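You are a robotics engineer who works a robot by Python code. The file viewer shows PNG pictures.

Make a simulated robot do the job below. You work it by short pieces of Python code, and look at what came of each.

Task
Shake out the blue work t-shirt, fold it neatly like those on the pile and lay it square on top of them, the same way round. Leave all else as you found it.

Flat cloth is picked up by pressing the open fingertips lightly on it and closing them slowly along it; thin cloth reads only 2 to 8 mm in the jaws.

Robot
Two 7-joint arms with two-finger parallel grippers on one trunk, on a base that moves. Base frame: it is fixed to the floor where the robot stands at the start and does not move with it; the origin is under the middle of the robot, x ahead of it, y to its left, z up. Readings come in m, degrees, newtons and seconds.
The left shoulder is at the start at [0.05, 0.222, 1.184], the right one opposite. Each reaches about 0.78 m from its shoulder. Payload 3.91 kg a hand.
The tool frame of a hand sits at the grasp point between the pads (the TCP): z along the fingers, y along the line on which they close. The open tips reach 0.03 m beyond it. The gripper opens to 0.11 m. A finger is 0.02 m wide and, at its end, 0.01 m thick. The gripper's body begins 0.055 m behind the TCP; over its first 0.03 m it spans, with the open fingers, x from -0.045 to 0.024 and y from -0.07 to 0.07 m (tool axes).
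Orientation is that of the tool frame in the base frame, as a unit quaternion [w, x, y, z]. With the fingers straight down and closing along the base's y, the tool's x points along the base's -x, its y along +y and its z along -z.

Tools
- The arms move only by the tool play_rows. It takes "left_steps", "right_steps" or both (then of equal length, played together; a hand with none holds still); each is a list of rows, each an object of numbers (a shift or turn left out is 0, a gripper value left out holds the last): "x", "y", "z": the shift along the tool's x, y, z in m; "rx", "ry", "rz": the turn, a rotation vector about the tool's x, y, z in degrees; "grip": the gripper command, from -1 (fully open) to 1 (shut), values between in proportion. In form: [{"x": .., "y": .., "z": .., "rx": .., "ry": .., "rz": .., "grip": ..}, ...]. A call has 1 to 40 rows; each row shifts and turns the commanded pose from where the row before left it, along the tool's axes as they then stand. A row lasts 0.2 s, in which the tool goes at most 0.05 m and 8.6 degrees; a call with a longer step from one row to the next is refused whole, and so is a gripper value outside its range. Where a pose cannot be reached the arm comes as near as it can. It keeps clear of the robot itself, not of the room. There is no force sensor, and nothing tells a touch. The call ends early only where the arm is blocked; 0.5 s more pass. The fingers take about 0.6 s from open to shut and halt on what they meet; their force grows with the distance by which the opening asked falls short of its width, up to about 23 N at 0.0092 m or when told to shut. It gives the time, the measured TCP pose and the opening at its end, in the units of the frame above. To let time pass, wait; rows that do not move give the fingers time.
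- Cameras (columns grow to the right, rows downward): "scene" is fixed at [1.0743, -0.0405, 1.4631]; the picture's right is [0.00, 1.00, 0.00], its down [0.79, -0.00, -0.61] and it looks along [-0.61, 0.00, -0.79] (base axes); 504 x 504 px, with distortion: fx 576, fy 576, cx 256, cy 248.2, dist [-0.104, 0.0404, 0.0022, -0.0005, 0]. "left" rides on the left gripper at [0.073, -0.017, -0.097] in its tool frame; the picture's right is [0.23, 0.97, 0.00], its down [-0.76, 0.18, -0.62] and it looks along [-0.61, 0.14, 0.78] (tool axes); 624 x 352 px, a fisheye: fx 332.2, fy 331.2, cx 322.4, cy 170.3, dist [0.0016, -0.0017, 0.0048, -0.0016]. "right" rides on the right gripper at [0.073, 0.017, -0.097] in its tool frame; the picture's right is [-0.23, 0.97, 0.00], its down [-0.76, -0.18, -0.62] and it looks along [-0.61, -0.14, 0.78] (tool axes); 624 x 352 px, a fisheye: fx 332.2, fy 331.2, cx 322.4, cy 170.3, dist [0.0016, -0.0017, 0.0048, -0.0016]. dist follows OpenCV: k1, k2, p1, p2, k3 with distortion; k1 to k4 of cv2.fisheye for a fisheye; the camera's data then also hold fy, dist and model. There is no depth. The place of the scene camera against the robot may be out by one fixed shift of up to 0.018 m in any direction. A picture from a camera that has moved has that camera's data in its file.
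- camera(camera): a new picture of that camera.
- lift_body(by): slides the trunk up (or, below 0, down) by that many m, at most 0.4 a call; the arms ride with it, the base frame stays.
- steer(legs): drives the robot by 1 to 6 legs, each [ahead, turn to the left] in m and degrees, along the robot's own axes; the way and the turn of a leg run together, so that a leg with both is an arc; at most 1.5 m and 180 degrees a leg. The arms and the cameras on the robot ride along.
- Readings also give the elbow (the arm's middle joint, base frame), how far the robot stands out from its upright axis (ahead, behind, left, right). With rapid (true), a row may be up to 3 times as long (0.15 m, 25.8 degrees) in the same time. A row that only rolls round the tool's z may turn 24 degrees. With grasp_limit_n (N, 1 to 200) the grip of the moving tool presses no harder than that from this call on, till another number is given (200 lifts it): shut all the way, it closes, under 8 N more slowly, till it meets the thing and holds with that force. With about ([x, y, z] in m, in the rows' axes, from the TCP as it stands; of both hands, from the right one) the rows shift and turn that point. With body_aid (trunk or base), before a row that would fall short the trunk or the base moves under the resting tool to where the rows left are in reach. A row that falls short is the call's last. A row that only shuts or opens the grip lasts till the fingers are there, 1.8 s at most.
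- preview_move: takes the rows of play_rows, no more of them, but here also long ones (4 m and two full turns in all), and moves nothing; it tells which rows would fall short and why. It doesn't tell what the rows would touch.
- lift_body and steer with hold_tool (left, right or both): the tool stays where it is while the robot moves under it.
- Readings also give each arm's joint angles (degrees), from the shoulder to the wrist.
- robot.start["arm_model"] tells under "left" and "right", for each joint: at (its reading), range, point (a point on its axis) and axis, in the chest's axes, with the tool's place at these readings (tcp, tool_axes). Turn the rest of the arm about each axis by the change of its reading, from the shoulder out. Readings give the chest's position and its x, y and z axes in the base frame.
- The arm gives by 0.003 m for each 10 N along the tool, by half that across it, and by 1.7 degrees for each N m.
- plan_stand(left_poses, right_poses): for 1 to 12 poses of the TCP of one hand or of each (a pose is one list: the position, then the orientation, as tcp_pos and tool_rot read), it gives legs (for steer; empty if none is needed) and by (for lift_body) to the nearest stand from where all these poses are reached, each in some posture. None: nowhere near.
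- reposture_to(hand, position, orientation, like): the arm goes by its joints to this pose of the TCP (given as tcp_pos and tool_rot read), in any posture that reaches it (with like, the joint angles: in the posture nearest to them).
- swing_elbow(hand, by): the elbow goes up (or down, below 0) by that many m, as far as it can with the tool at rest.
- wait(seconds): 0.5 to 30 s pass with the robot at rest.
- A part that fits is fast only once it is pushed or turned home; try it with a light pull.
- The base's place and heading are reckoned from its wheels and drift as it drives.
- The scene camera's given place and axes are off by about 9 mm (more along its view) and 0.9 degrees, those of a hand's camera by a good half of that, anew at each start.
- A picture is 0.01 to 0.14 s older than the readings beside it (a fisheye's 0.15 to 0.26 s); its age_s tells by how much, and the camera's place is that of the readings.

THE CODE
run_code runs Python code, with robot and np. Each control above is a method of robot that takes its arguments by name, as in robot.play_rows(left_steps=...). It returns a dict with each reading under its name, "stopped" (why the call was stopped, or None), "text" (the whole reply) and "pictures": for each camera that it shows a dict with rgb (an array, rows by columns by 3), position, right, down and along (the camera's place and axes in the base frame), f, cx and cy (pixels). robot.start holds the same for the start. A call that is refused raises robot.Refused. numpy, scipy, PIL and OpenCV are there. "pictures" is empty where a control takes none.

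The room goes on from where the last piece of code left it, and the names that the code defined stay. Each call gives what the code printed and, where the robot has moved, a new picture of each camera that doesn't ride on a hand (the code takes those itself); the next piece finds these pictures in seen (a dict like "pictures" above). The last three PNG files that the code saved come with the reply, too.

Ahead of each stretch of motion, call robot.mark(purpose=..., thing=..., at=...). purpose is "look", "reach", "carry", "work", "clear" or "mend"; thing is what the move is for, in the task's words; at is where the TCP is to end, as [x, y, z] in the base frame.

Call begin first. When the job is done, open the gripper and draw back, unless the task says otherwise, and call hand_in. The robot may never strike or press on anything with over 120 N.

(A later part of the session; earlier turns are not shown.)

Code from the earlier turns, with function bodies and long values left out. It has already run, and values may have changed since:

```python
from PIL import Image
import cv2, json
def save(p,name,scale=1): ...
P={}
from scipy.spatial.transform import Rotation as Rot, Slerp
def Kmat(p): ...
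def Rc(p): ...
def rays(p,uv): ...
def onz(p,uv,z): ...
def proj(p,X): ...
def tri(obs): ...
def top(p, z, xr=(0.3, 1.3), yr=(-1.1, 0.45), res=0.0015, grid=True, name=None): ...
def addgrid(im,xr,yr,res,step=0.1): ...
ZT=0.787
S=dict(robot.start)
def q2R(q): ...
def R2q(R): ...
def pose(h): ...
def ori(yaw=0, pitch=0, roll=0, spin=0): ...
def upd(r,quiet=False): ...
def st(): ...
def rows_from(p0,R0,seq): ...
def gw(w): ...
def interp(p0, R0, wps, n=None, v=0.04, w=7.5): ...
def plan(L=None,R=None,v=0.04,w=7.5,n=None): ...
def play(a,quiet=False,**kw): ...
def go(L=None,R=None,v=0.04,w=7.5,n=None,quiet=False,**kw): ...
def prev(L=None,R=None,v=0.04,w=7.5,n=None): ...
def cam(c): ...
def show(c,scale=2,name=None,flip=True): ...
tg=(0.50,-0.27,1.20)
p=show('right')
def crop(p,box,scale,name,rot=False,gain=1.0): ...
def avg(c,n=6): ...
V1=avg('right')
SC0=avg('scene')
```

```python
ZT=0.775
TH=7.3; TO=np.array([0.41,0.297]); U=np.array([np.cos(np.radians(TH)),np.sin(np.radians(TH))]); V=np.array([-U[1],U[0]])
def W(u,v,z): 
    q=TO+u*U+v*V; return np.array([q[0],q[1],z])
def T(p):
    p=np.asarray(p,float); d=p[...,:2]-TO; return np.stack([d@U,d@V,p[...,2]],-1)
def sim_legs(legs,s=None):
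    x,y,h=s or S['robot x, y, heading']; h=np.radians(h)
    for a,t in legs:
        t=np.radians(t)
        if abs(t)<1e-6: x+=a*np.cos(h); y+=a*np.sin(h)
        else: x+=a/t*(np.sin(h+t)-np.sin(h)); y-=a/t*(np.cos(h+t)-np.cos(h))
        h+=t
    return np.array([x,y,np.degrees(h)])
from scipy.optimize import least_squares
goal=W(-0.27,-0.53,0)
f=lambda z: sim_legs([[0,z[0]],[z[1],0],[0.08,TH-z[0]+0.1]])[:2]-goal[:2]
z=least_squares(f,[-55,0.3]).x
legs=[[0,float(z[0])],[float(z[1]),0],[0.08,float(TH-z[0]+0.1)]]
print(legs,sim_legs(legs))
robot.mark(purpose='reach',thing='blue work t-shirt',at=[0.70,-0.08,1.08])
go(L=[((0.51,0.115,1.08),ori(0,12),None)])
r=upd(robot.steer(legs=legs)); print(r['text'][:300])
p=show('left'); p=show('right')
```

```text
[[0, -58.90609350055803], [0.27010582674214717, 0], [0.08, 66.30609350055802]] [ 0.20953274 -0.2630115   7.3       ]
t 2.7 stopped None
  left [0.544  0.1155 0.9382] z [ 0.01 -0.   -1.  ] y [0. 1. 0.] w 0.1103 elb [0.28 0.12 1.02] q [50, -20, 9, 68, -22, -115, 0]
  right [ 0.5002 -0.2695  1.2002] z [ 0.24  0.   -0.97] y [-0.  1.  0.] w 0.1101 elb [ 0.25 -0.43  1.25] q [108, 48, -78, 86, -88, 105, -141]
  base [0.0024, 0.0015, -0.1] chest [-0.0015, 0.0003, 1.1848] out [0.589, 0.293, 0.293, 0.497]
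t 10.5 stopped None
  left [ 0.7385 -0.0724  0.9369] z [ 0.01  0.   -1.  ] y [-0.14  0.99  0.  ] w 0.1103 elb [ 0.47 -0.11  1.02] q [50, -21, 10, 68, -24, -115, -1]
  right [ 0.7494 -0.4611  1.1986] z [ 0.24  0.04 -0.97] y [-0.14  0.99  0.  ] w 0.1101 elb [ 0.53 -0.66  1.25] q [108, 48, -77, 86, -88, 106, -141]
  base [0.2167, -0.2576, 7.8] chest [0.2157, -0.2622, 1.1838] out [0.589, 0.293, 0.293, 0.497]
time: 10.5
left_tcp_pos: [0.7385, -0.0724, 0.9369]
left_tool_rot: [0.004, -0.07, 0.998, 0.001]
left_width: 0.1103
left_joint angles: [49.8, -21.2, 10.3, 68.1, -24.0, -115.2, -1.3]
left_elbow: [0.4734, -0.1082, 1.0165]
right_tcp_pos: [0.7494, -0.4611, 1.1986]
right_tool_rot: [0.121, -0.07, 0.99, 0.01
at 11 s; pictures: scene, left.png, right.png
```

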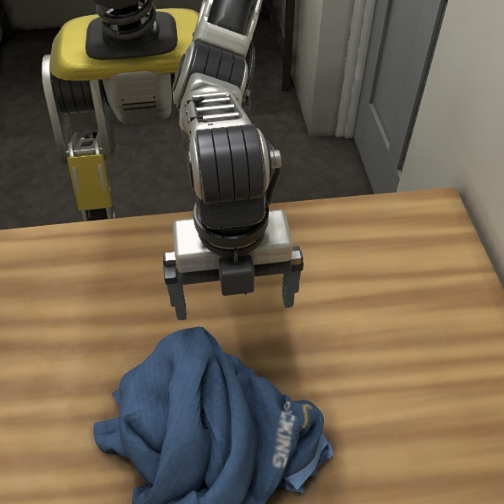

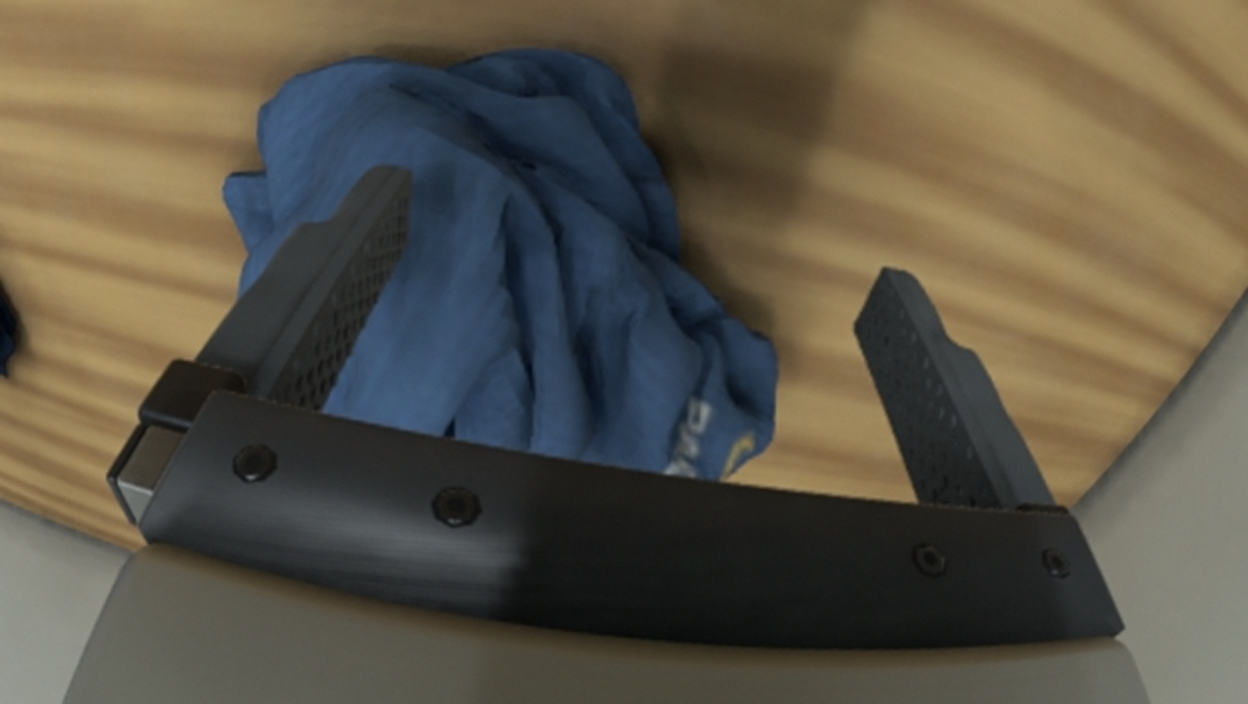

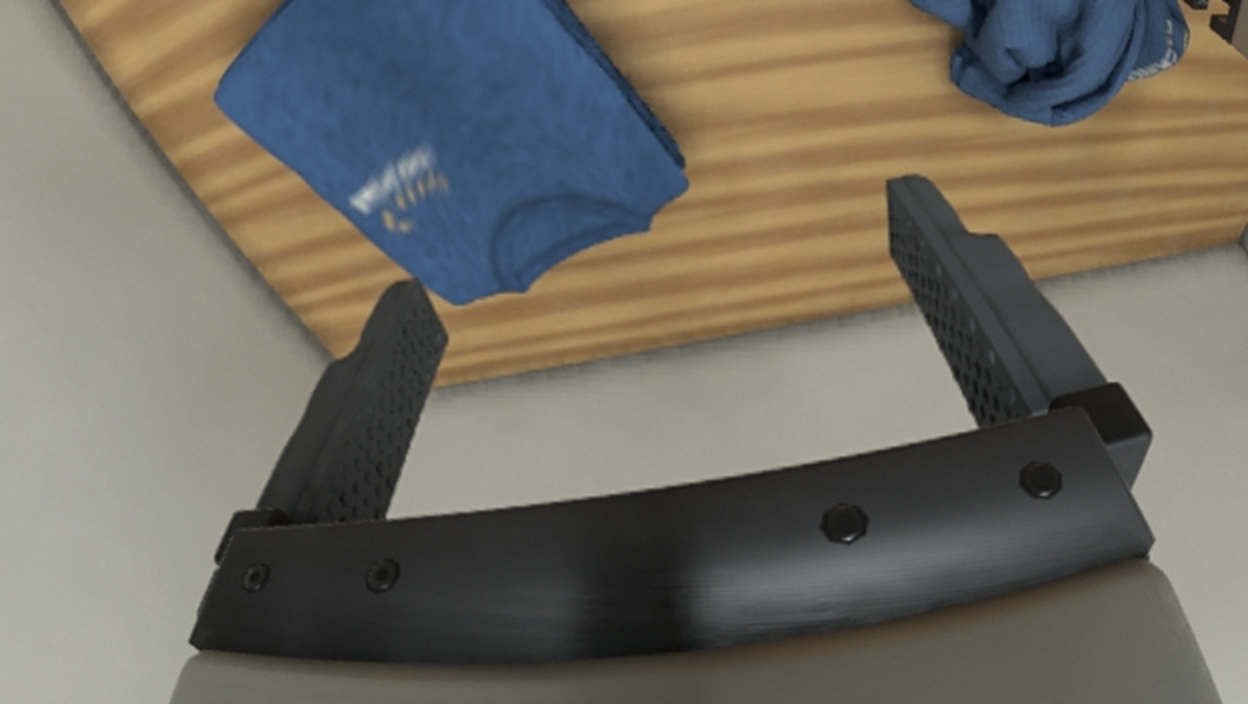

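```python
V2=avg('right'); VL1=avg('left'); SC1=avg('scene')
a1=lambda x,y:(115+x/6-0.5,85+y/6-0.5)
h2=lambda x,y:(x/2-0.25,y/2-0.25)
for nm,a,b in [('near right',a1(80,528),h2(215,97)),('far right',a1(690,842),h2(458,304)),('neck R',a1(830,805),h2(526,292)),('neck L',a1(1055,685),h2(648,230)),('far left',a1(1105,615),h2(689,183)),('tableBR',(208,249),h2(438,386))]:
    print(nm,tri([(V1,a),(V2,b)]))
AM=robot.start['arm_model']
def fk(h,q,full=False):
    m=AM[h]; R=np.eye(3); t=np.zeros(3); pts=[]; axs=[]
    for i in range(7):
        a=np.array(m['axis'][i]); a=a/np.linalg.norm(a); p=np.array(m['point'][i])
        pts.append(R@p+t); axs.append(R@a)
        Ri=Rot.from_rotvec(a*np.radians(q[i]-m['at'][i])).as_matrix()
        t=t+R@(p-Ri@p); R=R@Ri
    pos=R@np.array(m['tcp'])+t; Rt=R@np.array(m['tool_axes']).T
    return (pos,Rt,np.array(pts),np.array(axs)) if full else (pos,Rt)
def chest(): return np.array(S['chest position']),np.array(S['chest axes']).T
for h in('left','right'):
    c,C=chest(); p_,R_=fk(h,S[h+'_joint angles']); print(h,c+C@p_-pose(h)[0],np.degrees((Rot.from_matrix(C@R_).inv()*pose(h)[1]).magnitude()))
print(S['chest axes'])
im1=top(V1,0.815,xr=(0.65,1.25),yr=(-0.9,-0.35),res=0.001); im2=top(V2,0.815,xr=(0.65,1.25),yr=(-0.9,-0.35),res=0.001)
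Image.fromarray(np.hstack([im1,im2])).save('a.png')
crop(SC1,(140,200,340,340),6,'b.png',gain=1.5)
```

```text
near right (array([ 0.85401455, -0.80423677,  0.82517402]), [array([-0.1, -0. ]), array([0.1, 0. ])])
far right (array([ 1.14385209, -0.66321236,  0.82778709]), [array([-0.6, -0.3]), array([0.7, 0.4])])
neck R (array([ 1.14945167, -0.59304082,  0.81555659]), [array([-0.3, -0.2]), array([0.4, 0.3])])
neck L (array([ 1.07958091, -0.46118243,  0.81688239]), [array([-0.3, -0.2]), array([0.3, 0.3])])
far left (array([ 1.01559359, -0.42153367,  0.83176238]), [array([-0.4, -0.3]), array([0.5, 0.5])])
tableBR (array([ 1.0884787 , -0.66660941,  0.94578062]), [array([6.3, 6. ]), array([-8.2, -9.7])])
left [0.00049538 0.00104344 0.00053028] 0.08344902407965228
right [-0.00032981  0.00131968  0.0017213 ] 0.07411738821225326
[[0.9902, 0.1399, 0.0], [-0.1399, 0.9902, 0.0001], [0.0, -0.0001, 1.0]]
at 11 s; pictures: a.png, b.png
```

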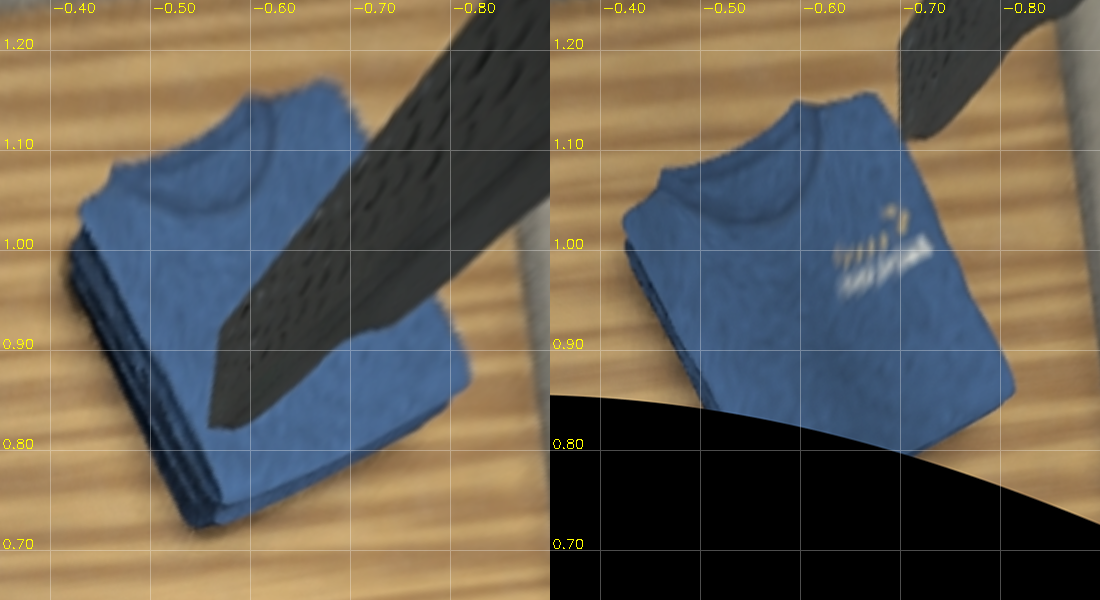

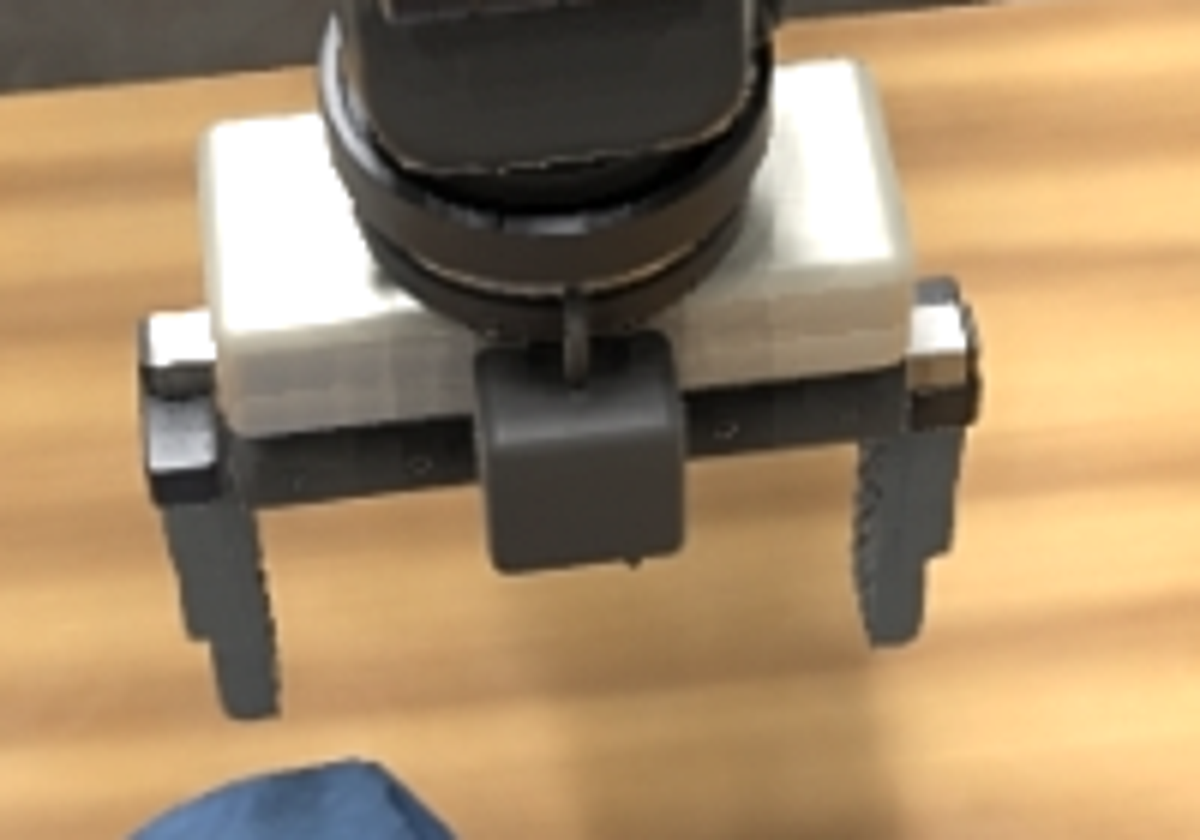

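```python
p_,R_=pose('left')
for sy,uv in[(-1,(181.5,318.2)),(1,(288.3,306.2))]:
    for xx in (-0.01,0.0):
        X=p_+R_.apply([xx,sy*0.060,0.03]); print(X.round(3),proj(SC1,X).round(1),uv)
crop(VL1,(100,10,400,250),4.5,'a.png',gain=1.9)
crop(V2,(440,0,624,80),7,'b.png',gain=1.7)
crop(SC1,(240,380,350,504),9,'c.png',gain=1.5)
```

```text
[ 0.757 -0.13   0.907] [[173.8 331.4]] (181.5, 318.2)
[ 0.747 -0.132  0.907] [[173.3 323.6]] (181.5, 318.2)
[ 0.74  -0.012  0.907] [[281. 318.]] (288.3, 306.2)
[ 0.73  -0.013  0.907] [[279.5 310.5]] (288.3, 306.2)
at 11 s; pictures: a.png, b.png, c.png
```

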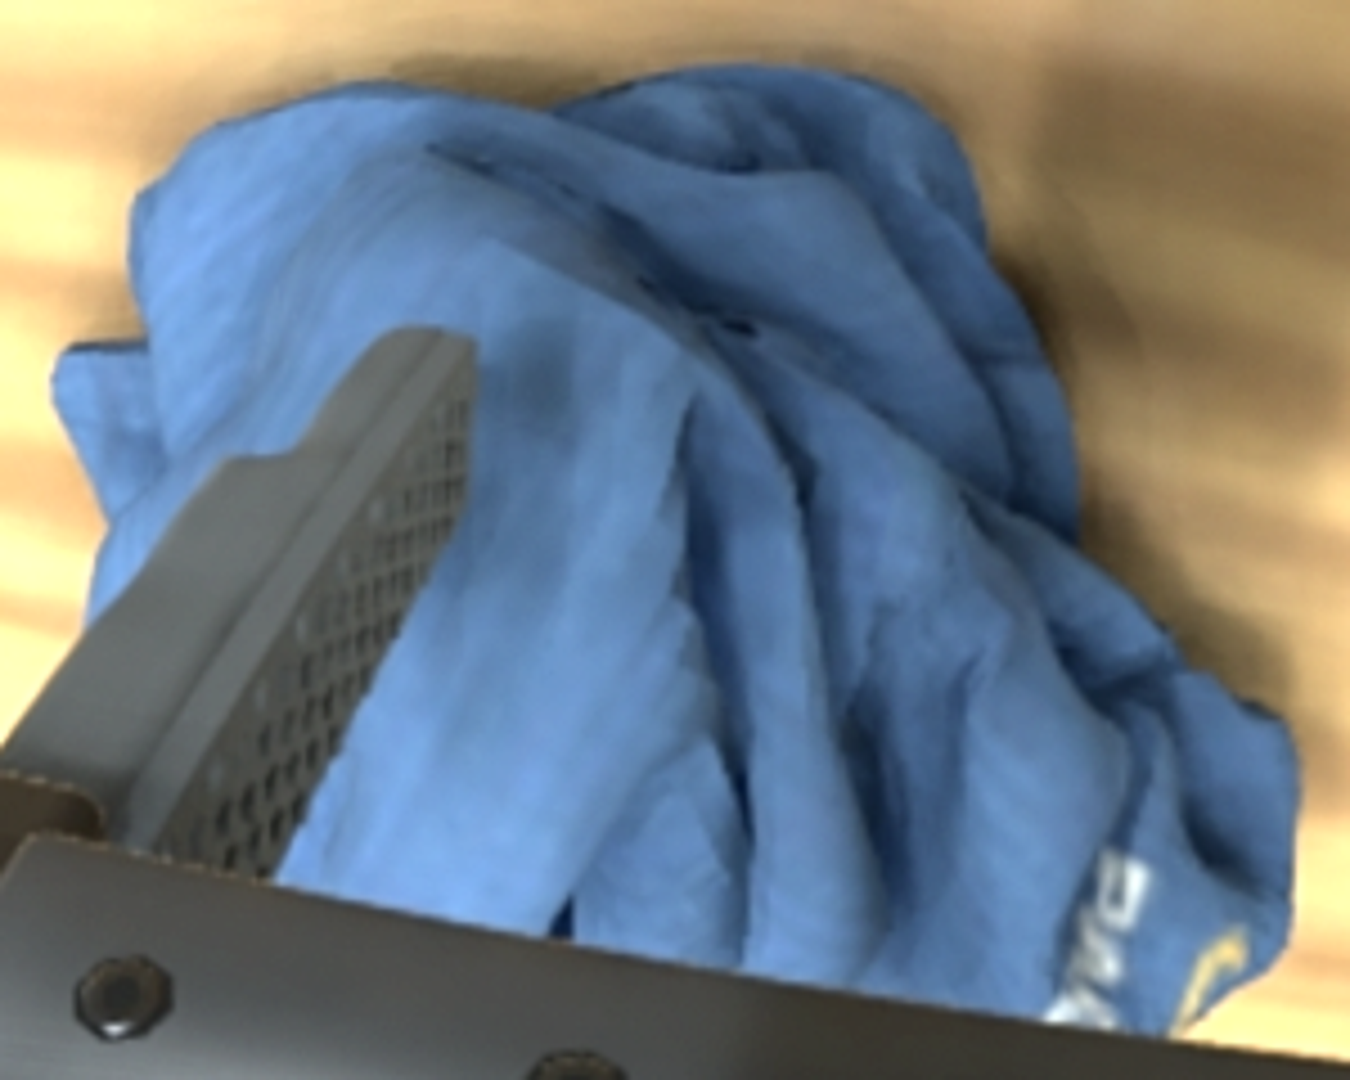

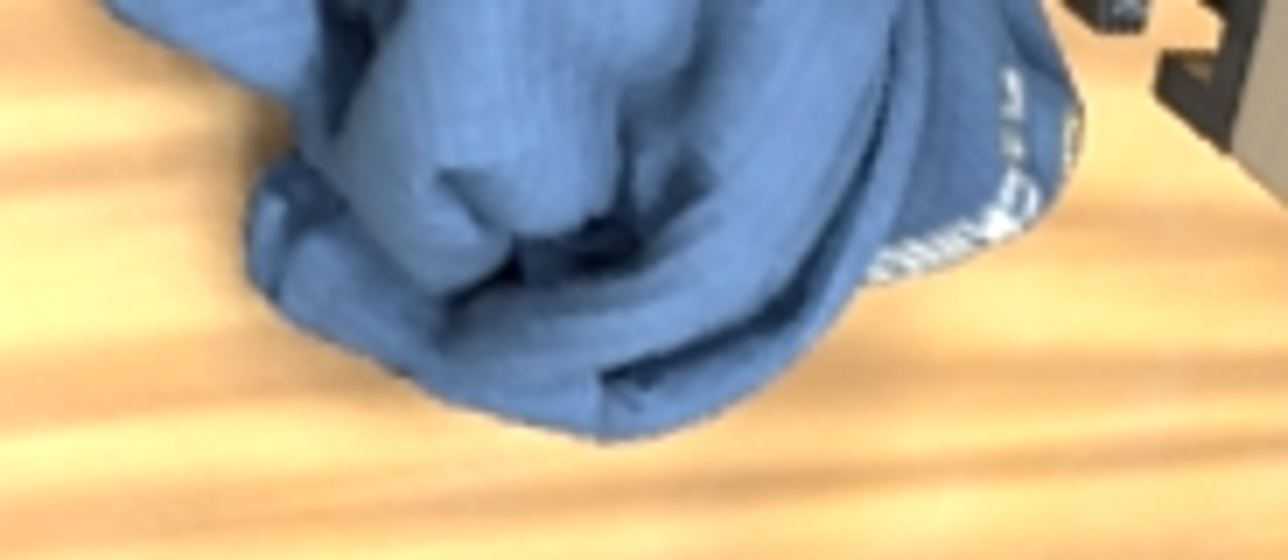

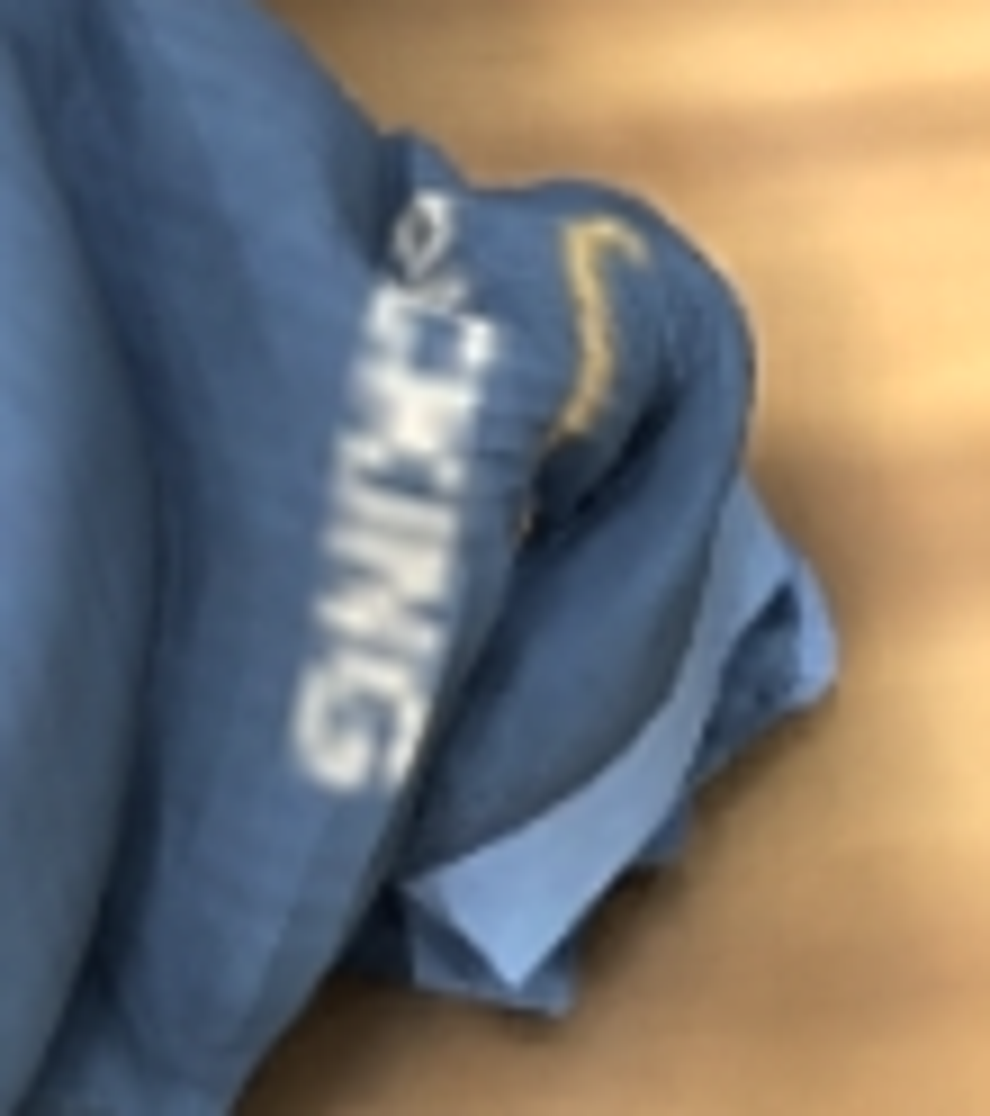

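```python
# scene camera correction (small rotation + shift), from fingertips
CAL=[]
p_,R_=pose('left')
for sy,uv in[(-1,(181.5,318.2)),(1,(288.3,306.2))]: CAL.append((p_+R_.apply([-0.005,sy*0.060,0.03]),uv))
SCRAW=dict(SC1)
def scfix(p,x):
    q=dict(p); Rr=Rot.from_rotvec(x[3:6])
    q['position']=np.array(SCRAW['position'])+x[:3]
    for k in('right','down','along'): q[k]=Rr.apply(SCRAW[k])
    return q
def calib():
    global SX
    def f(x):
        q=scfix(SCRAW,x); return np.r_[np.concatenate([(proj(q,X)[0]-uv)/1.5 for X,uv in CAL]),x[:3]/0.012,x[3:]/np.radians(0.8)]
    s=least_squares(f,np.zeros(6)); SX=s.x; print('calib',SX[:3].round(4),np.degrees(SX[3:]).round(2),(s.fun[:-6]*1.5).round(1))
calib()
def scene(n=4): return scfix(avg('scene',n),SX)
SC=scfix(SC1,SX)
print(onz(SC,[(0,229.5),(456,187.5),(503,290)],0.765).round(3))
print('logo',tri([(SC,(240+590/9-.5,380+228/9-.5)),(VL1,(100+1230/4.5-.5,10+940/4.5-.5))]))
print('tab',tri([(SC,(80+66/4.5-.5,310+508/4.5-.5)),(VL1,(100+66/4.5-.5,10+347/4.5-.5))]))
print(onz(SC,[(297,489),(285,478),(322,432),(332,455),(303,492)],0.81).round(3))
def jac(h,q):
    p,R,pts,ax=fk(h,q,True); return p,R,pts,np.vstack([np.cross(ax,p-pts).T,ax.T])
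def ik(h,P1,R1,q0=None,c=None,C=None,elb=None):
    c0,C0=chest(); c=c0 if c is None else c; C=C0 if C is None else C
    pt=C.T@(np.array(P1)-c); Rt=C.T@R1.as_matrix(); rg=np.array(AM[h]['range'])
    q0=np.clip(np.array(S[h+'_joint angles'] if q0 is None else q0,float),rg[:,0]+1,rg[:,1]-1)
    mid=rg.mean(1); half=(rg[:,1]-rg[:,0])/2
    def f(q):
        p,R=fk(h,q); return np.r_[(p-pt)*1000,np.degrees(Rot.from_matrix(Rt@R.T).as_rotvec())*3,((q-mid)/half)**3*0.5,(q-q0)*0.002]
    s=least_squares(f,q0,bounds=(rg[:,0],rg[:,1]),max_nfev=60)
    return s.x,np.linalg.norm(s.fun[:3]),np.linalg.norm(s.fun[3:6])/3,c+C@fk(h,s.x,True)[2][3]
def ikp(h,P1,R1,**k):
    q,e,er,el=ik(h,P1,R1,**k); print(h,np.round(P1,3),'err %.1fmm %.1fdeg'%(e,er),q.round(0).astype(int).tolist(),'elbow',el.round(2),'v %.2f'%T(el)[1]); return q
ikp('left',(0.875,0.01,0.83),ori(0,40)); ikp('left',(0.82,0.04,0.97),ori(0,30)); ikp('right',(0.82,-0.22,0.81),ori(20,40))
prev(L=[((0.77,-0.02,0.95),ori(5,25),None),((0.82,0.06,0.97),ori(0,28,0,-30),None)],R=[((0.76,-0.36,1.05),ori(15,20),None),((0.76,-0.27,0.95),ori(20,22),None)])
```

```text
calib [ 0.0051 -0.0056 -0.0035] [-0.13 -0.29  0.33] [ 0.   0.4 -0.1 -0.3]
[[ 0.506 -0.458  0.765]
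 [ 0.414  0.287  0.765]
 [ 0.62   0.313  0.765]]
logo (array([0.83250809, 0.00543969, 0.85832817]), [array([-0.1,  0.1]), array([0.2, 0. ])])
tab (array([ 0.8295456 , -0.24139743,  0.79107773]), [array([1.5, 0.6]), array([-1.8, -0.5])])
[[ 0.91  -0.003  0.81 ]
 [ 0.898 -0.016  0.81 ]
 [ 0.846  0.028  0.81 ]
 [ 0.873  0.037  0.81 ]
 [ 0.913  0.003  0.81 ]]
left [0.875 0.01  0.83 ] err 0.0mm 0.0deg [48, 3, -15, 42, 13, -49, 0] elbow [0.47 0.01 1.  ] v -0.30
left [0.82 0.04 0.97] err 0.0mm 0.0deg [49, 1, 0, 71, 5, -91, -7] elbow [0.47 0.   1.  ] v -0.30
right [ 0.82 -0.22  0.81] err 0.0mm 0.0deg [70, 14, -105, 65, -142, 42, -109] elbow [ 0.58 -0.49  1.08] v -0.80
10 rows: every row is in reach
at 11 s; pictures: scene
```

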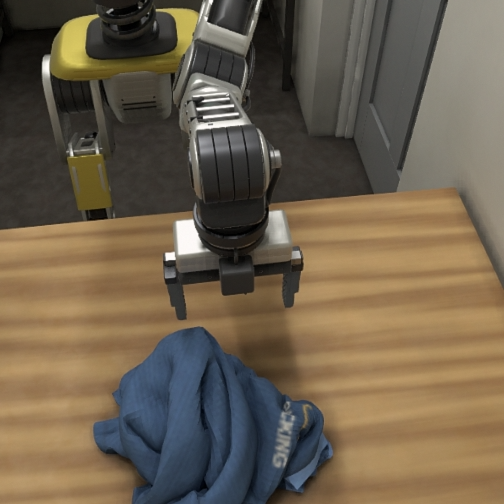

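```python
def okprev(a):
    N=len(next(iter(a.values())))
    t=robot.preview_move(**{k:x[:40] for k,x in a.items()})['text']
    if 'every row is in reach' not in t: print('PREVIEW',N,t); return False
    return True
def play(a,quiet=False,**kw):
    N=len(next(iter(a.values())))
    for i in range(0,N,40):
        r=robot.play_rows(**{k:x[i:i+40] for k,x in a.items()},**kw)
        upd(r,True)
        extra=[l for l in r['text'].split('\n') if not any(l.startswith(k) for k in('time','left_','right_','trunk','robot x','stands','chest'))]
        if extra: print('NOTE',extra)
        if r['stopped']: print('STOP',r['stopped']); break
    if not quiet: st()
    return r
def go(L=None,R=None,v=0.04,w=7.5,n=None,quiet=False,force=False,**kw):
    a=plan(L,R,v,w,n)
    if not force and not okprev(a): raise RuntimeError('not in reach')
    return play(a,quiet,**kw)
robot.mark(purpose='reach',thing='blue work t-shirt',at=[0.83,0.07,0.96])
go(L=[((0.775,-0.02,0.955),ori(0,18),None),((0.83,0.07,0.96),ori(-32,22),gw(0.08))],R=[((0.76,-0.38,1.07),ori(20,20),None),((0.775,-0.31,0.94),ori(35,22),gw(0.08))])
VL=avg('left'); VR=avg('right'); SC=scene()
crop(VL,(100,0,560,270),2.8,'a.png',gain=1.6); crop(VR,(100,0,560,270),2.8,'b.png',gain=1.6)
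```

```text
NOTE ["left joints allow a turn about the tool's z of: [140.0, -240.0]", "right joints allow a turn about the tool's z of: [360.0, -20.0]"]
t 12.8 stopped None
  left [0.8307 0.0697 0.9614] z [ 0.32 -0.21 -0.92] y [ 0.53  0.85 -0.  ] w 0.0801 elb [0.5  0.02 1.07] q [63, 4, 10, 45, 10, -93, -47]
  right [ 0.7753 -0.3088  0.9404] z [ 0.31  0.21 -0.93] y [-0.57  0.82 -0.  ] w 0.08 elb [ 0.57 -0.6   1.14] q [80, 35, -88, 90, -109, 67, -150]
  base [0.2167, -0.2576, 7.8] chest [0.2156, -0.2623, 1.1836] out [0.703, 0.293, 0.337, 0.441]
at 13 s; pictures: scene, a.png, b.png
```

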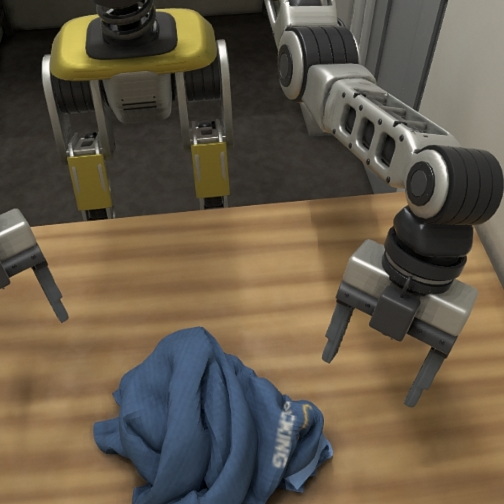

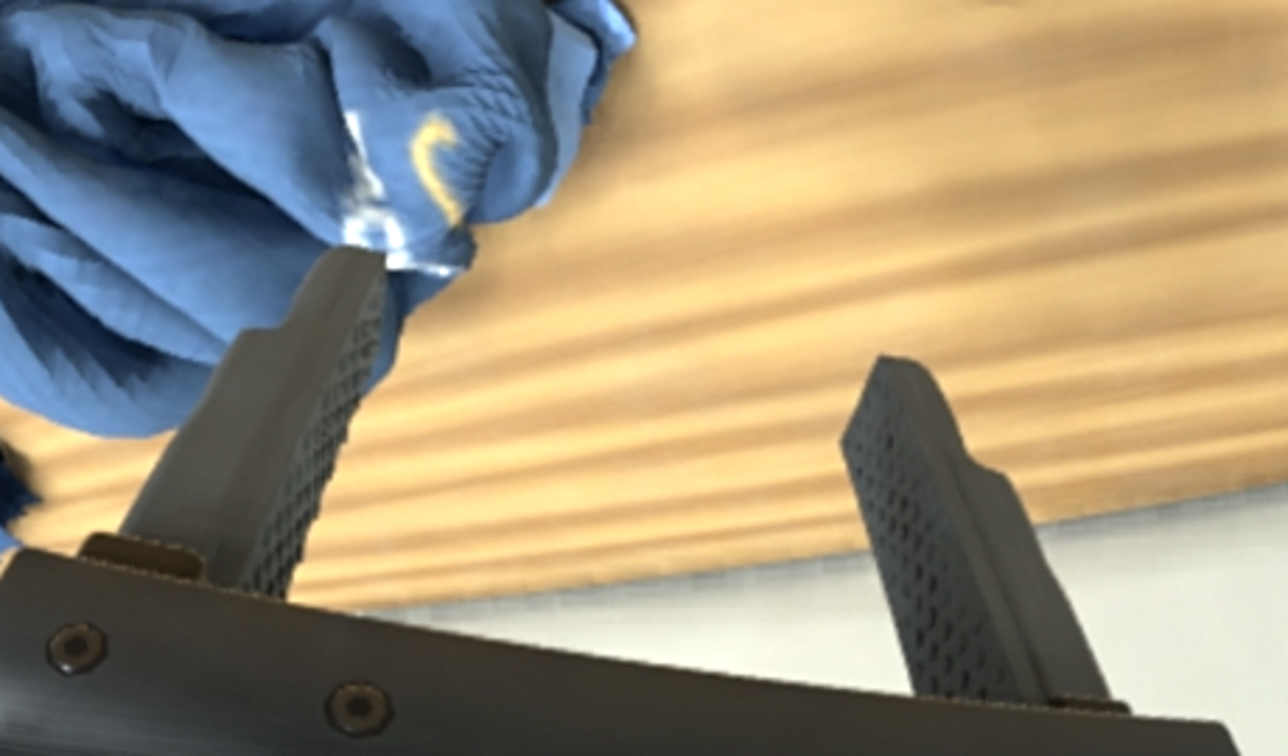

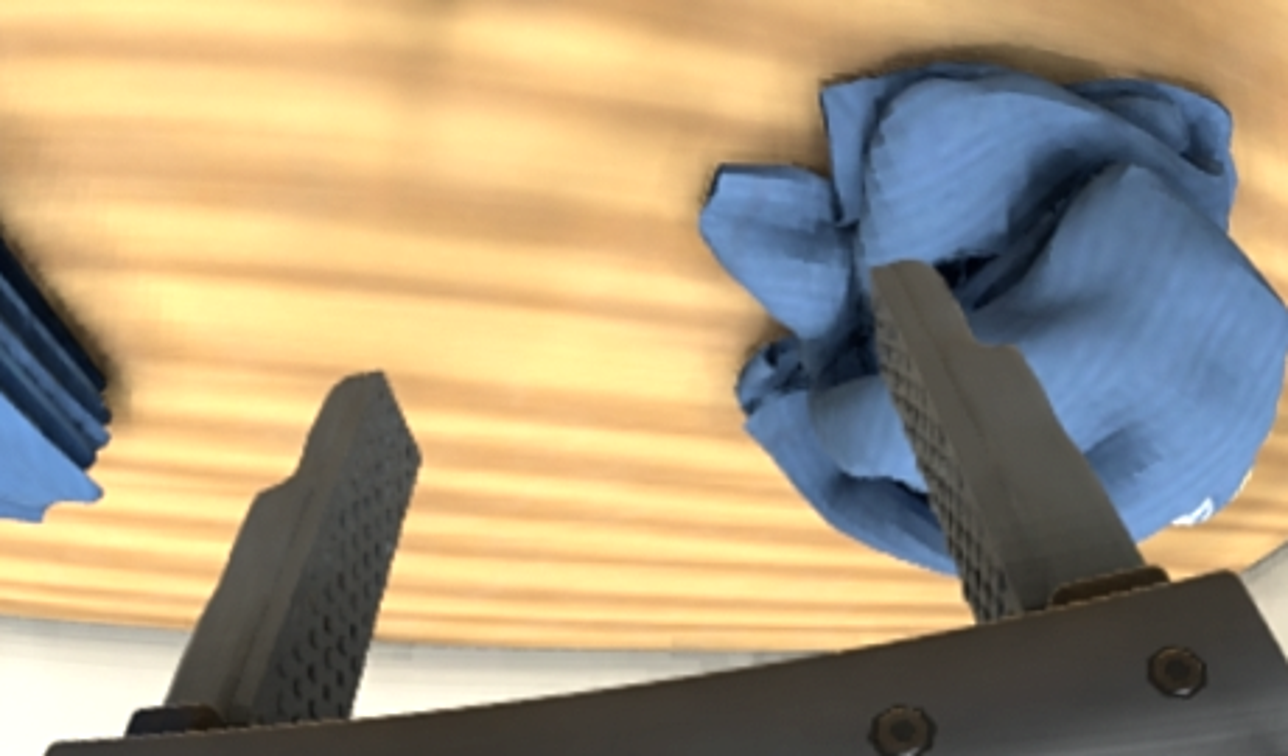

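```python
crop(SC,(300,320,470,420),7,'a.png',gain=1.5)
crop(SC,(0,250,170,504),4,'b.png',gain=1.5)
cl=lambda x,y:(100+x/2.8-.5,y/2.8-.5)
c9=lambda x,y:(240+x/9-.5,380+y/9-.5); c45=lambda x,y:(80+x/4.5-.5,310+y/4.5-.5)
print('collar tip',tri([(SC,c9(516,988)),(VL,cl(540,207))]))
print('collar R',tri([(SC,c9(835,670)),(VL,cl(636,40))]))
print('logo',tri([(SC,c9(590,228)),(VL,cl(432,128))]))
print('tip',tri([(SC,c45(146,376)),(VR,cl(822,90))]))
print('tab near',tri([(SC,c45(66,508)),(VR,cl(718,168))]))
print('tab far',tri([(SC,c45(64,575)),(VR,cl(700,220))]))
print('tab root',tri([(SC,c45(160,648)),(VR,cl(810,338))]))
print('far bit',tri([(SC,c45(245,800)),(VR,cl(765,350))]))
def gray(im): return cv2.cvtColor(im,cv2.COLOR_RGB2GRAY).astype(np.float32)
def hp(im): 
    g=np.log(gray(im)+5); return cv2.GaussianBlur(g,(0,0),1.5)-cv2.GaussianBlur(g,(0,0),10)
def zfit(pa,pb,xr,yr,zs=np.arange(0.73,0.80,0.003)):
    out=[]
    for z in zs:
        a=hp(top(pa,z,xr,yr,0.002,False)); b=hp(top(pb,z,xr,yr,0.002,False))
        out.append(np.corrcoef(a.ravel(),b.ravel())[0,1])
    i=np.argmax(out); return round(zs[i],3),round(out[i],2)
print(zfit(VR,V1,(0.8,1.1),(-0.38,-0.27)),zfit(VR,SC,(0.72,0.9),(-0.33,-0.26)),zfit(VL,V1,(0.95,1.15),(0.08,0.15)),zfit(VL1,SC,(0.66,0.8),(0.12,0.2)),zfit(P['left'],VL1,(0.92,1.0),(0.08,0.14)),zfit(V2,VR,(1.0,1.2),(-0.38,-0.25)))
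```

```text
collar tip (array([ 0.91015758, -0.0023334 ,  0.8080276 ]), [array([1. , 0.6]), array([-1.4, -0.2])])
collar R (array([0.86694194, 0.04263616, 0.79267094]), [array([2.2, 1. ]), array([-3.5, -0.4])])
logo (array([0.83518623, 0.00860752, 0.85928948]), [array([3., 2.]), array([-5.9, -0.5])])
tip (array([ 0.79355489, -0.22662115,  0.7957144 ]), [array([-0.7,  0.5]), array([ 1.3, -0.2])])
tab near (array([ 0.83101555, -0.24187973,  0.79647771]), [array([-0.2,  0.1]), array([ 0.3, -0. ])])
tab far (array([ 0.85020603, -0.23874175,  0.79924319]), [array([-0.2,  0.2]), array([ 0.4, -0.1])])
tab root (array([ 0.87148107, -0.19923424,  0.82261746]), [array([ 5.4, -4.1]), array([-7.6,  1.7])])
far bit (array([ 0.90541182, -0.18419467,  0.79678655]), [array([ 0.4, -0.2]), array([-0.4,  0.1])])
(np.float64(0.763), np.float64(0.34)) (np.float64(0.787), np.float64(0.42)) (np.float64(0.73), np.float64(0.05)) (np.float64(0.733), np.float64(0.18)) (np.float64(0.745), np.float64(0.59)) (np.float64(0.781), np.float64(0.14))
at 13 s; pictures: a.png, b.png
```

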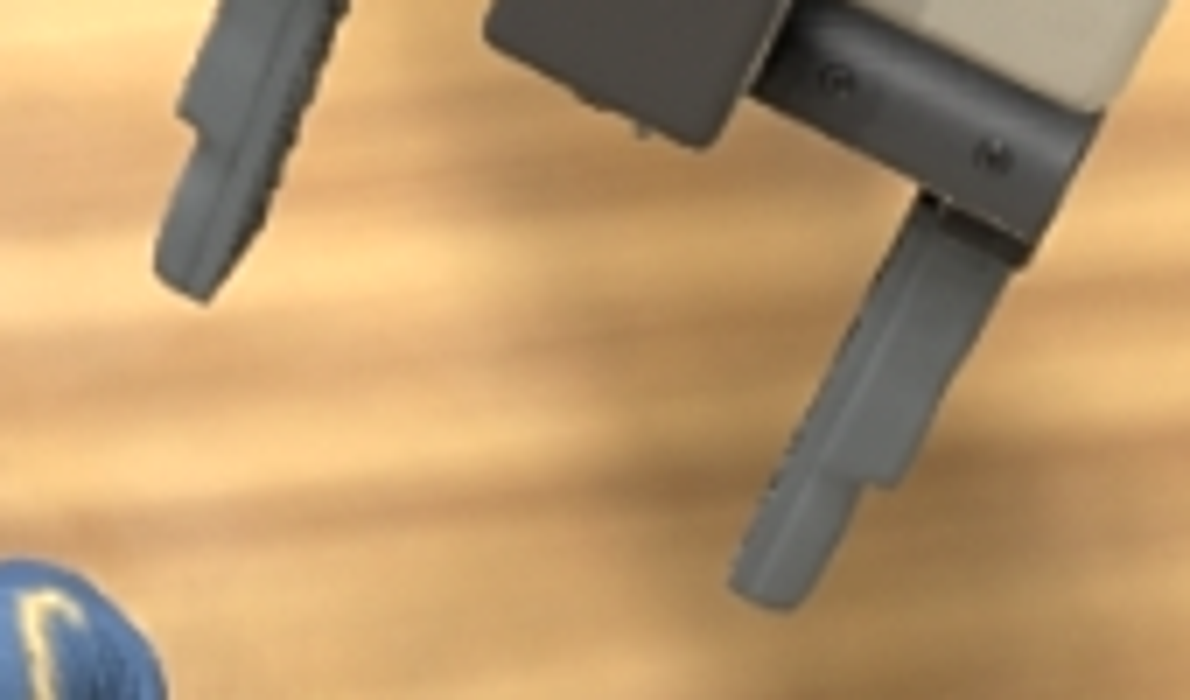

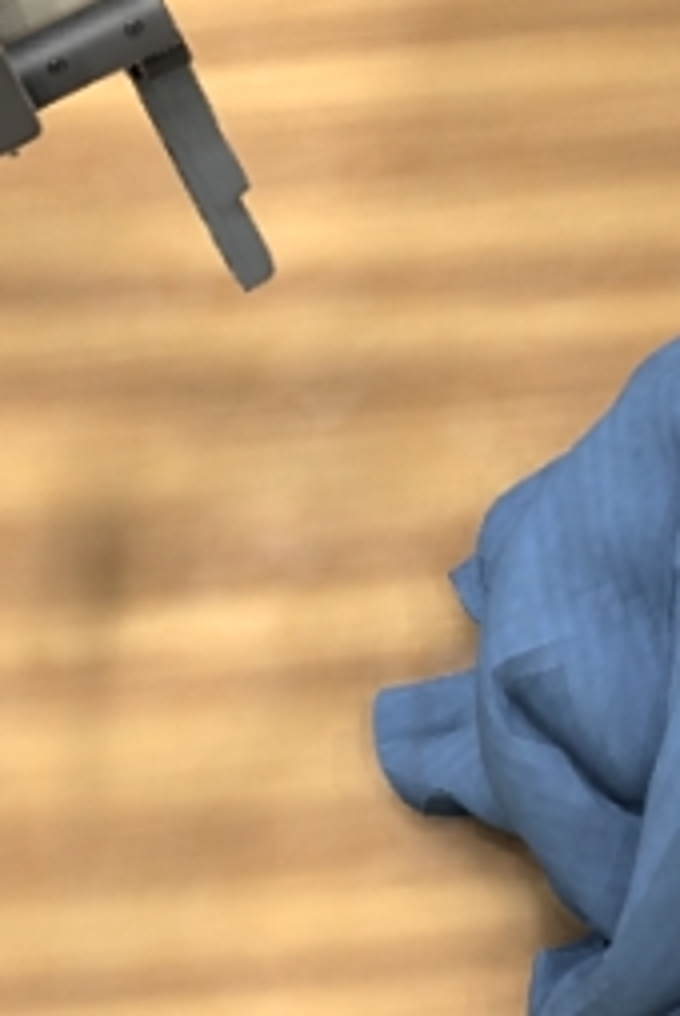

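```python
pl,Rl=pose('left'); pr,Rr=pose('right')
CAL.append((pl+Rl.apply([-0.004,-0.04,0.03]),(300+208/7-.5,320+303/7-.5)))
CAL.append((pl+Rl.apply([-0.004,0.04,0.03]),(300+740/7-.5,320+598/7-.5)))
CAL.append((pr+Rr.apply([-0.004,0.04,0.03]),(247/4-.5,250+292/4-.5)))
calib()
def flipq(q):
    q=np.array(q,float); q[4]+=180 if q[4]<0 else -180; q[5]*=-1; q[6]+=180 if q[6]<0 else -180; return q
tp=np.array([0.80,-0.245,0.92]); tR=ori(10,28)
q=ikp('right',tp,tR,q0=flipq(S['right_joint angles']))
like=ik('right',tp,tR)[0]; like=flipq(like); print(like)
robot.mark(purpose='reach',thing='blue work t-shirt',at=tp.tolist())
r=upd(robot.reposture_to(hand='right',position=tp.tolist(),orientation=R2q(tR),like=like.tolist()))
VR=avg('right'); crop(VR,(100,0,560,270),2.8,'b.png',gain=1.6)
```

```text
calib [ 0.0099 -0.0022  0.0016] [-0.32 -0.2   0.7 ] [ 1.4 -0.3  0.1 -0.5  1.9  1.3 -1.8 -0.9 -1.7  0.6]
right [ 0.8   -0.245  0.92 ] err 0.0mm 0.0deg [75, 20, -85, 79, 52, -72, 62] elbow [ 0.58 -0.52  1.11] v -0.83
[  85.00377879   19.16590326 -101.02072975   78.84908971   61.2451271
  -63.75271104   67.61263116]
t 17.5 stopped None
  left [0.8306 0.0696 0.9614] z [ 0.32 -0.2  -0.92] y [ 0.53  0.85 -0.  ] w 0.0801 elb [0.5  0.02 1.07] q [63, 4, 10, 45, 9, -93, -47]
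  right [ 0.7998 -0.245   0.9196] z [ 0.46  0.08 -0.89] y [-0.17  0.98  0.  ] w 0.08 elb [ 0.59 -0.51  1.14] q [82, 19, -97, 79, 59, -66, 66]
  base [0.2167, -0.2576, 7.9] chest [0.2157, -0.2622, 1.1838] out [0.702, 0.293, 0.336, 0.367]
at 18 s; pictures: scene, b.png
```

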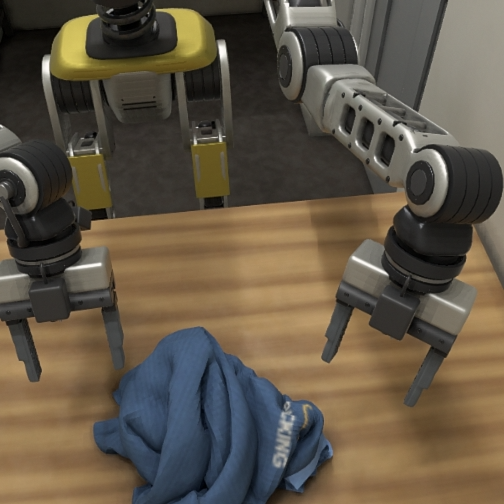

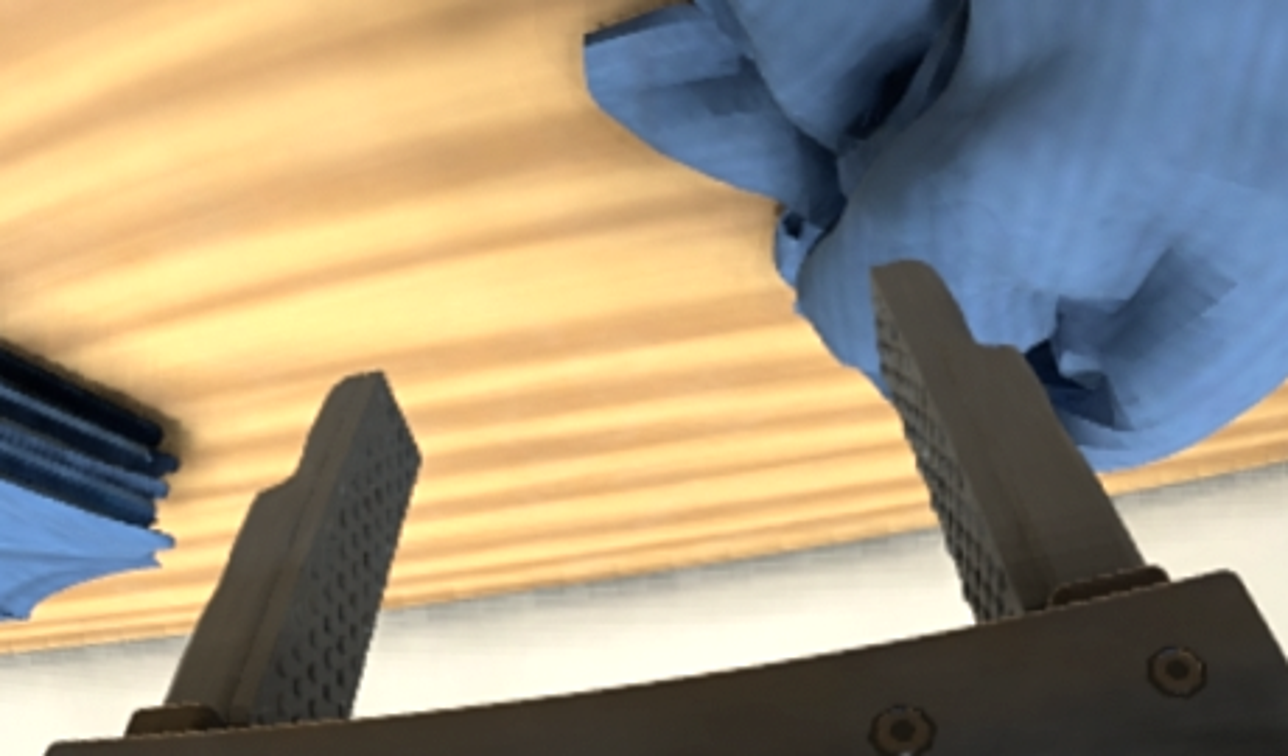

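```python
def tcp(tip,R): return np.array(tip,float)-0.03*R.as_matrix()[:,2]
def tip(h):
    p,R=pose(h); return p+0.03*R.as_matrix()[:,2]
RL=ori(-28,42); RR=ori(5,32)
tl=np.array([0.903,0.004,0.792]); tr=np.array([0.848,-0.224,0.787])
ikp('left',tcp(tl,RL),RL); ikp('right',tcp(tr-[0,0,0.02],RR),RR)
robot.mark(purpose='reach',thing='blue work t-shirt',at=tcp(tl,RL).tolist())
go(L=[(tcp(tl+[0.0,0.012,0.08],RL),RL,gw(0.055)),(tcp(tl,RL),RL,None)],R=[(tcp(tr+[-0.005,-0.012,0.06],RR),RR,gw(0.06)),(tcp(tr,RR),RR,None)],v=0.03)
print(tip('left')-tl,tip('right')-tr)
for z in (0.781,0.775,0.769,0.763,0.757):
    tr[2]=z; go(R=[(tcp(tr,RR),RR,None)],quiet=True); e=tip('right')-tr; print(z,e.round(4),np.degrees((RR.inv()*pose('right')[1]).as_rotvec()).round(2))
    if e[2]>0.0018: break
VL=avg('left'); VR=avg('right')
crop(VL,(100,0,560,270),2.8,'a.png',gain=1.6); crop(VR,(100,0,560,270),2.8,'b.png',gain=1.6)
```

```text
left [0.885 0.013 0.814] err 5.5mm 1.3deg [63, 2, 13, 8, 27, -42, -62] elbow [0.5  0.02 1.07] v -0.29
right [ 0.832 -0.225  0.792] err 0.0mm 0.0deg [60, 5, -82, 50, 35, -56, 61] elbow [ 0.55 -0.45  1.04] v -0.76
PREVIEW 7 left hand would fall short: row 7 (row 7: joint 4 at its end (1 is at the shoulder); short by 0.022 m and 0.0 degrees; the last pose is in reach with the trunk moved by -0.05 m; with body_aid the robot looks for a place from which the rows are in reach)
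Traceback (most recent call last):
  File "code14", line 9, in <module>
    go(L=[(tcp(tl+[0.0,0.012,0.08],RL),RL,gw(0.055)),(tcp(tl,RL),RL,None)],R=[(tcp(tr+[-0.005,-0.012,0.06],RR),RR,gw(0.06)),(tcp(tr,RR),RR,None)],v=0.03)
    ~~^^^^^^^^^^^^^^^^^^^^^^^^^^^^^^^^^^^^^^^^^^^^^^^^^^^^^^^^^^^^^^^^^^^^^^^^^^^^^^^^^^^^^^^^^^^^^^^^^^^^^^^^^^^^^^^^^^^^^^^^^^^^^^^^^^^^^^^^^^^^^^^^^^^
  File "code11", line 19, in go
    if not force and not okprev(a): raise RuntimeError('not in reach')
                                    ^^^^^^^^^^^^^^^^^^^^^^^^^^^^^^^^^^
RuntimeError: not in reach
at 18 s; pictures: scene
```

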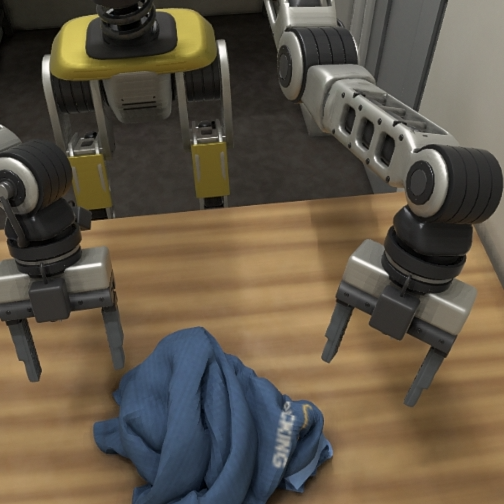

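```python
robot.mark(purpose='reach',thing='blue work t-shirt',at=tcp(tl,RL).tolist())
upd(robot.steer(legs=[[0.05,0]]))
RL=ori(-28,38)
tr=np.array([0.848,-0.224,0.787])
go(L=[(tcp(tl+[0.0,0.012,0.08],RL),RL,gw(0.055)),(tcp(tl,RL),RL,None)],R=[(tcp(tr+[0,-0.012,0.06],RR),RR,gw(0.06)),(tcp(tr,RR),RR,None)],v=0.03)
print(tip('left')-tl,tip('right')-tr)
for z in (0.781,0.775,0.769,0.763,0.757):
    tr[2]=z; go(R=[(tcp(tr,RR),RR,None)],quiet=True); e=tip('right')-tr; print(z,e.round(4),np.degrees((RR.inv()*pose('right')[1]).as_rotvec()).round(2))
    if e[2]>0.0018: break
VL=avg('left'); VR=avg('right')
crop(VL,(100,0,560,270),2.8,'a.png',gain=1.6); crop(VR,(100,0,560,270),2.8,'b.png',gain=1.6)
```

```text
t 18.9 stopped None
  left [0.8789 0.077  0.9597] z [ 0.32 -0.2  -0.92] y [ 0.53  0.85 -0.  ] w 0.0801 elb [0.55 0.03 1.06] q [63, 4, 10, 45, 9, -93, -47]
  right [ 0.8483 -0.2378  0.92  ] z [ 0.46  0.08 -0.88] y [-0.17  0.98 -0.  ] w 0.08 elb [ 0.64 -0.51  1.14] q [82, 19, -97, 79, 58, -66, 66]
  base [0.2638, -0.2585, 8.0] chest [0.2632, -0.2572, 1.1833] out [0.702, 0.293, 0.336, 0.367]
NOTE ["left joints allow a turn about the tool's z of: [140.0, -250.0]", "right joints allow a turn about the tool's z of: [140.0, -270.0]"]
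t 20.6 stopped None
  left [0.8875 0.0125 0.8202] z [ 0.55 -0.29 -0.78] y [ 0.47  0.88 -0.  ] w 0.0546 elb [ 0.51 -0.01  0.99] q [45, -3, 15, 46, 17, -63, -51]
  right [ 0.8331 -0.2259  0.8141] z [ 0.53  0.05 -0.85] y [-0.09  1.    0.  ] w 0.06 elb [ 0.63 -0.48  1.08] q [71, 13, -102, 71, 42, -59, 81]
  base [0.2641, -0.2585, 8.0] chest [0.2644, -0.257, 1.1851] out [0.698, 0.293, 0.302, 0.34]
[ 0.00099544 -0.0002758   0.00472904] [ 0.00091977 -0.00041577  0.00165335]
NOTE ["right joints allow a turn about the tool's z of: [140.0, -270.0]"]
0.781 [-0.0002  0.0006  0.0067] [-0.9  -0.85  0.48]
at 22 s; pictures: scene, a.png, b.png
```

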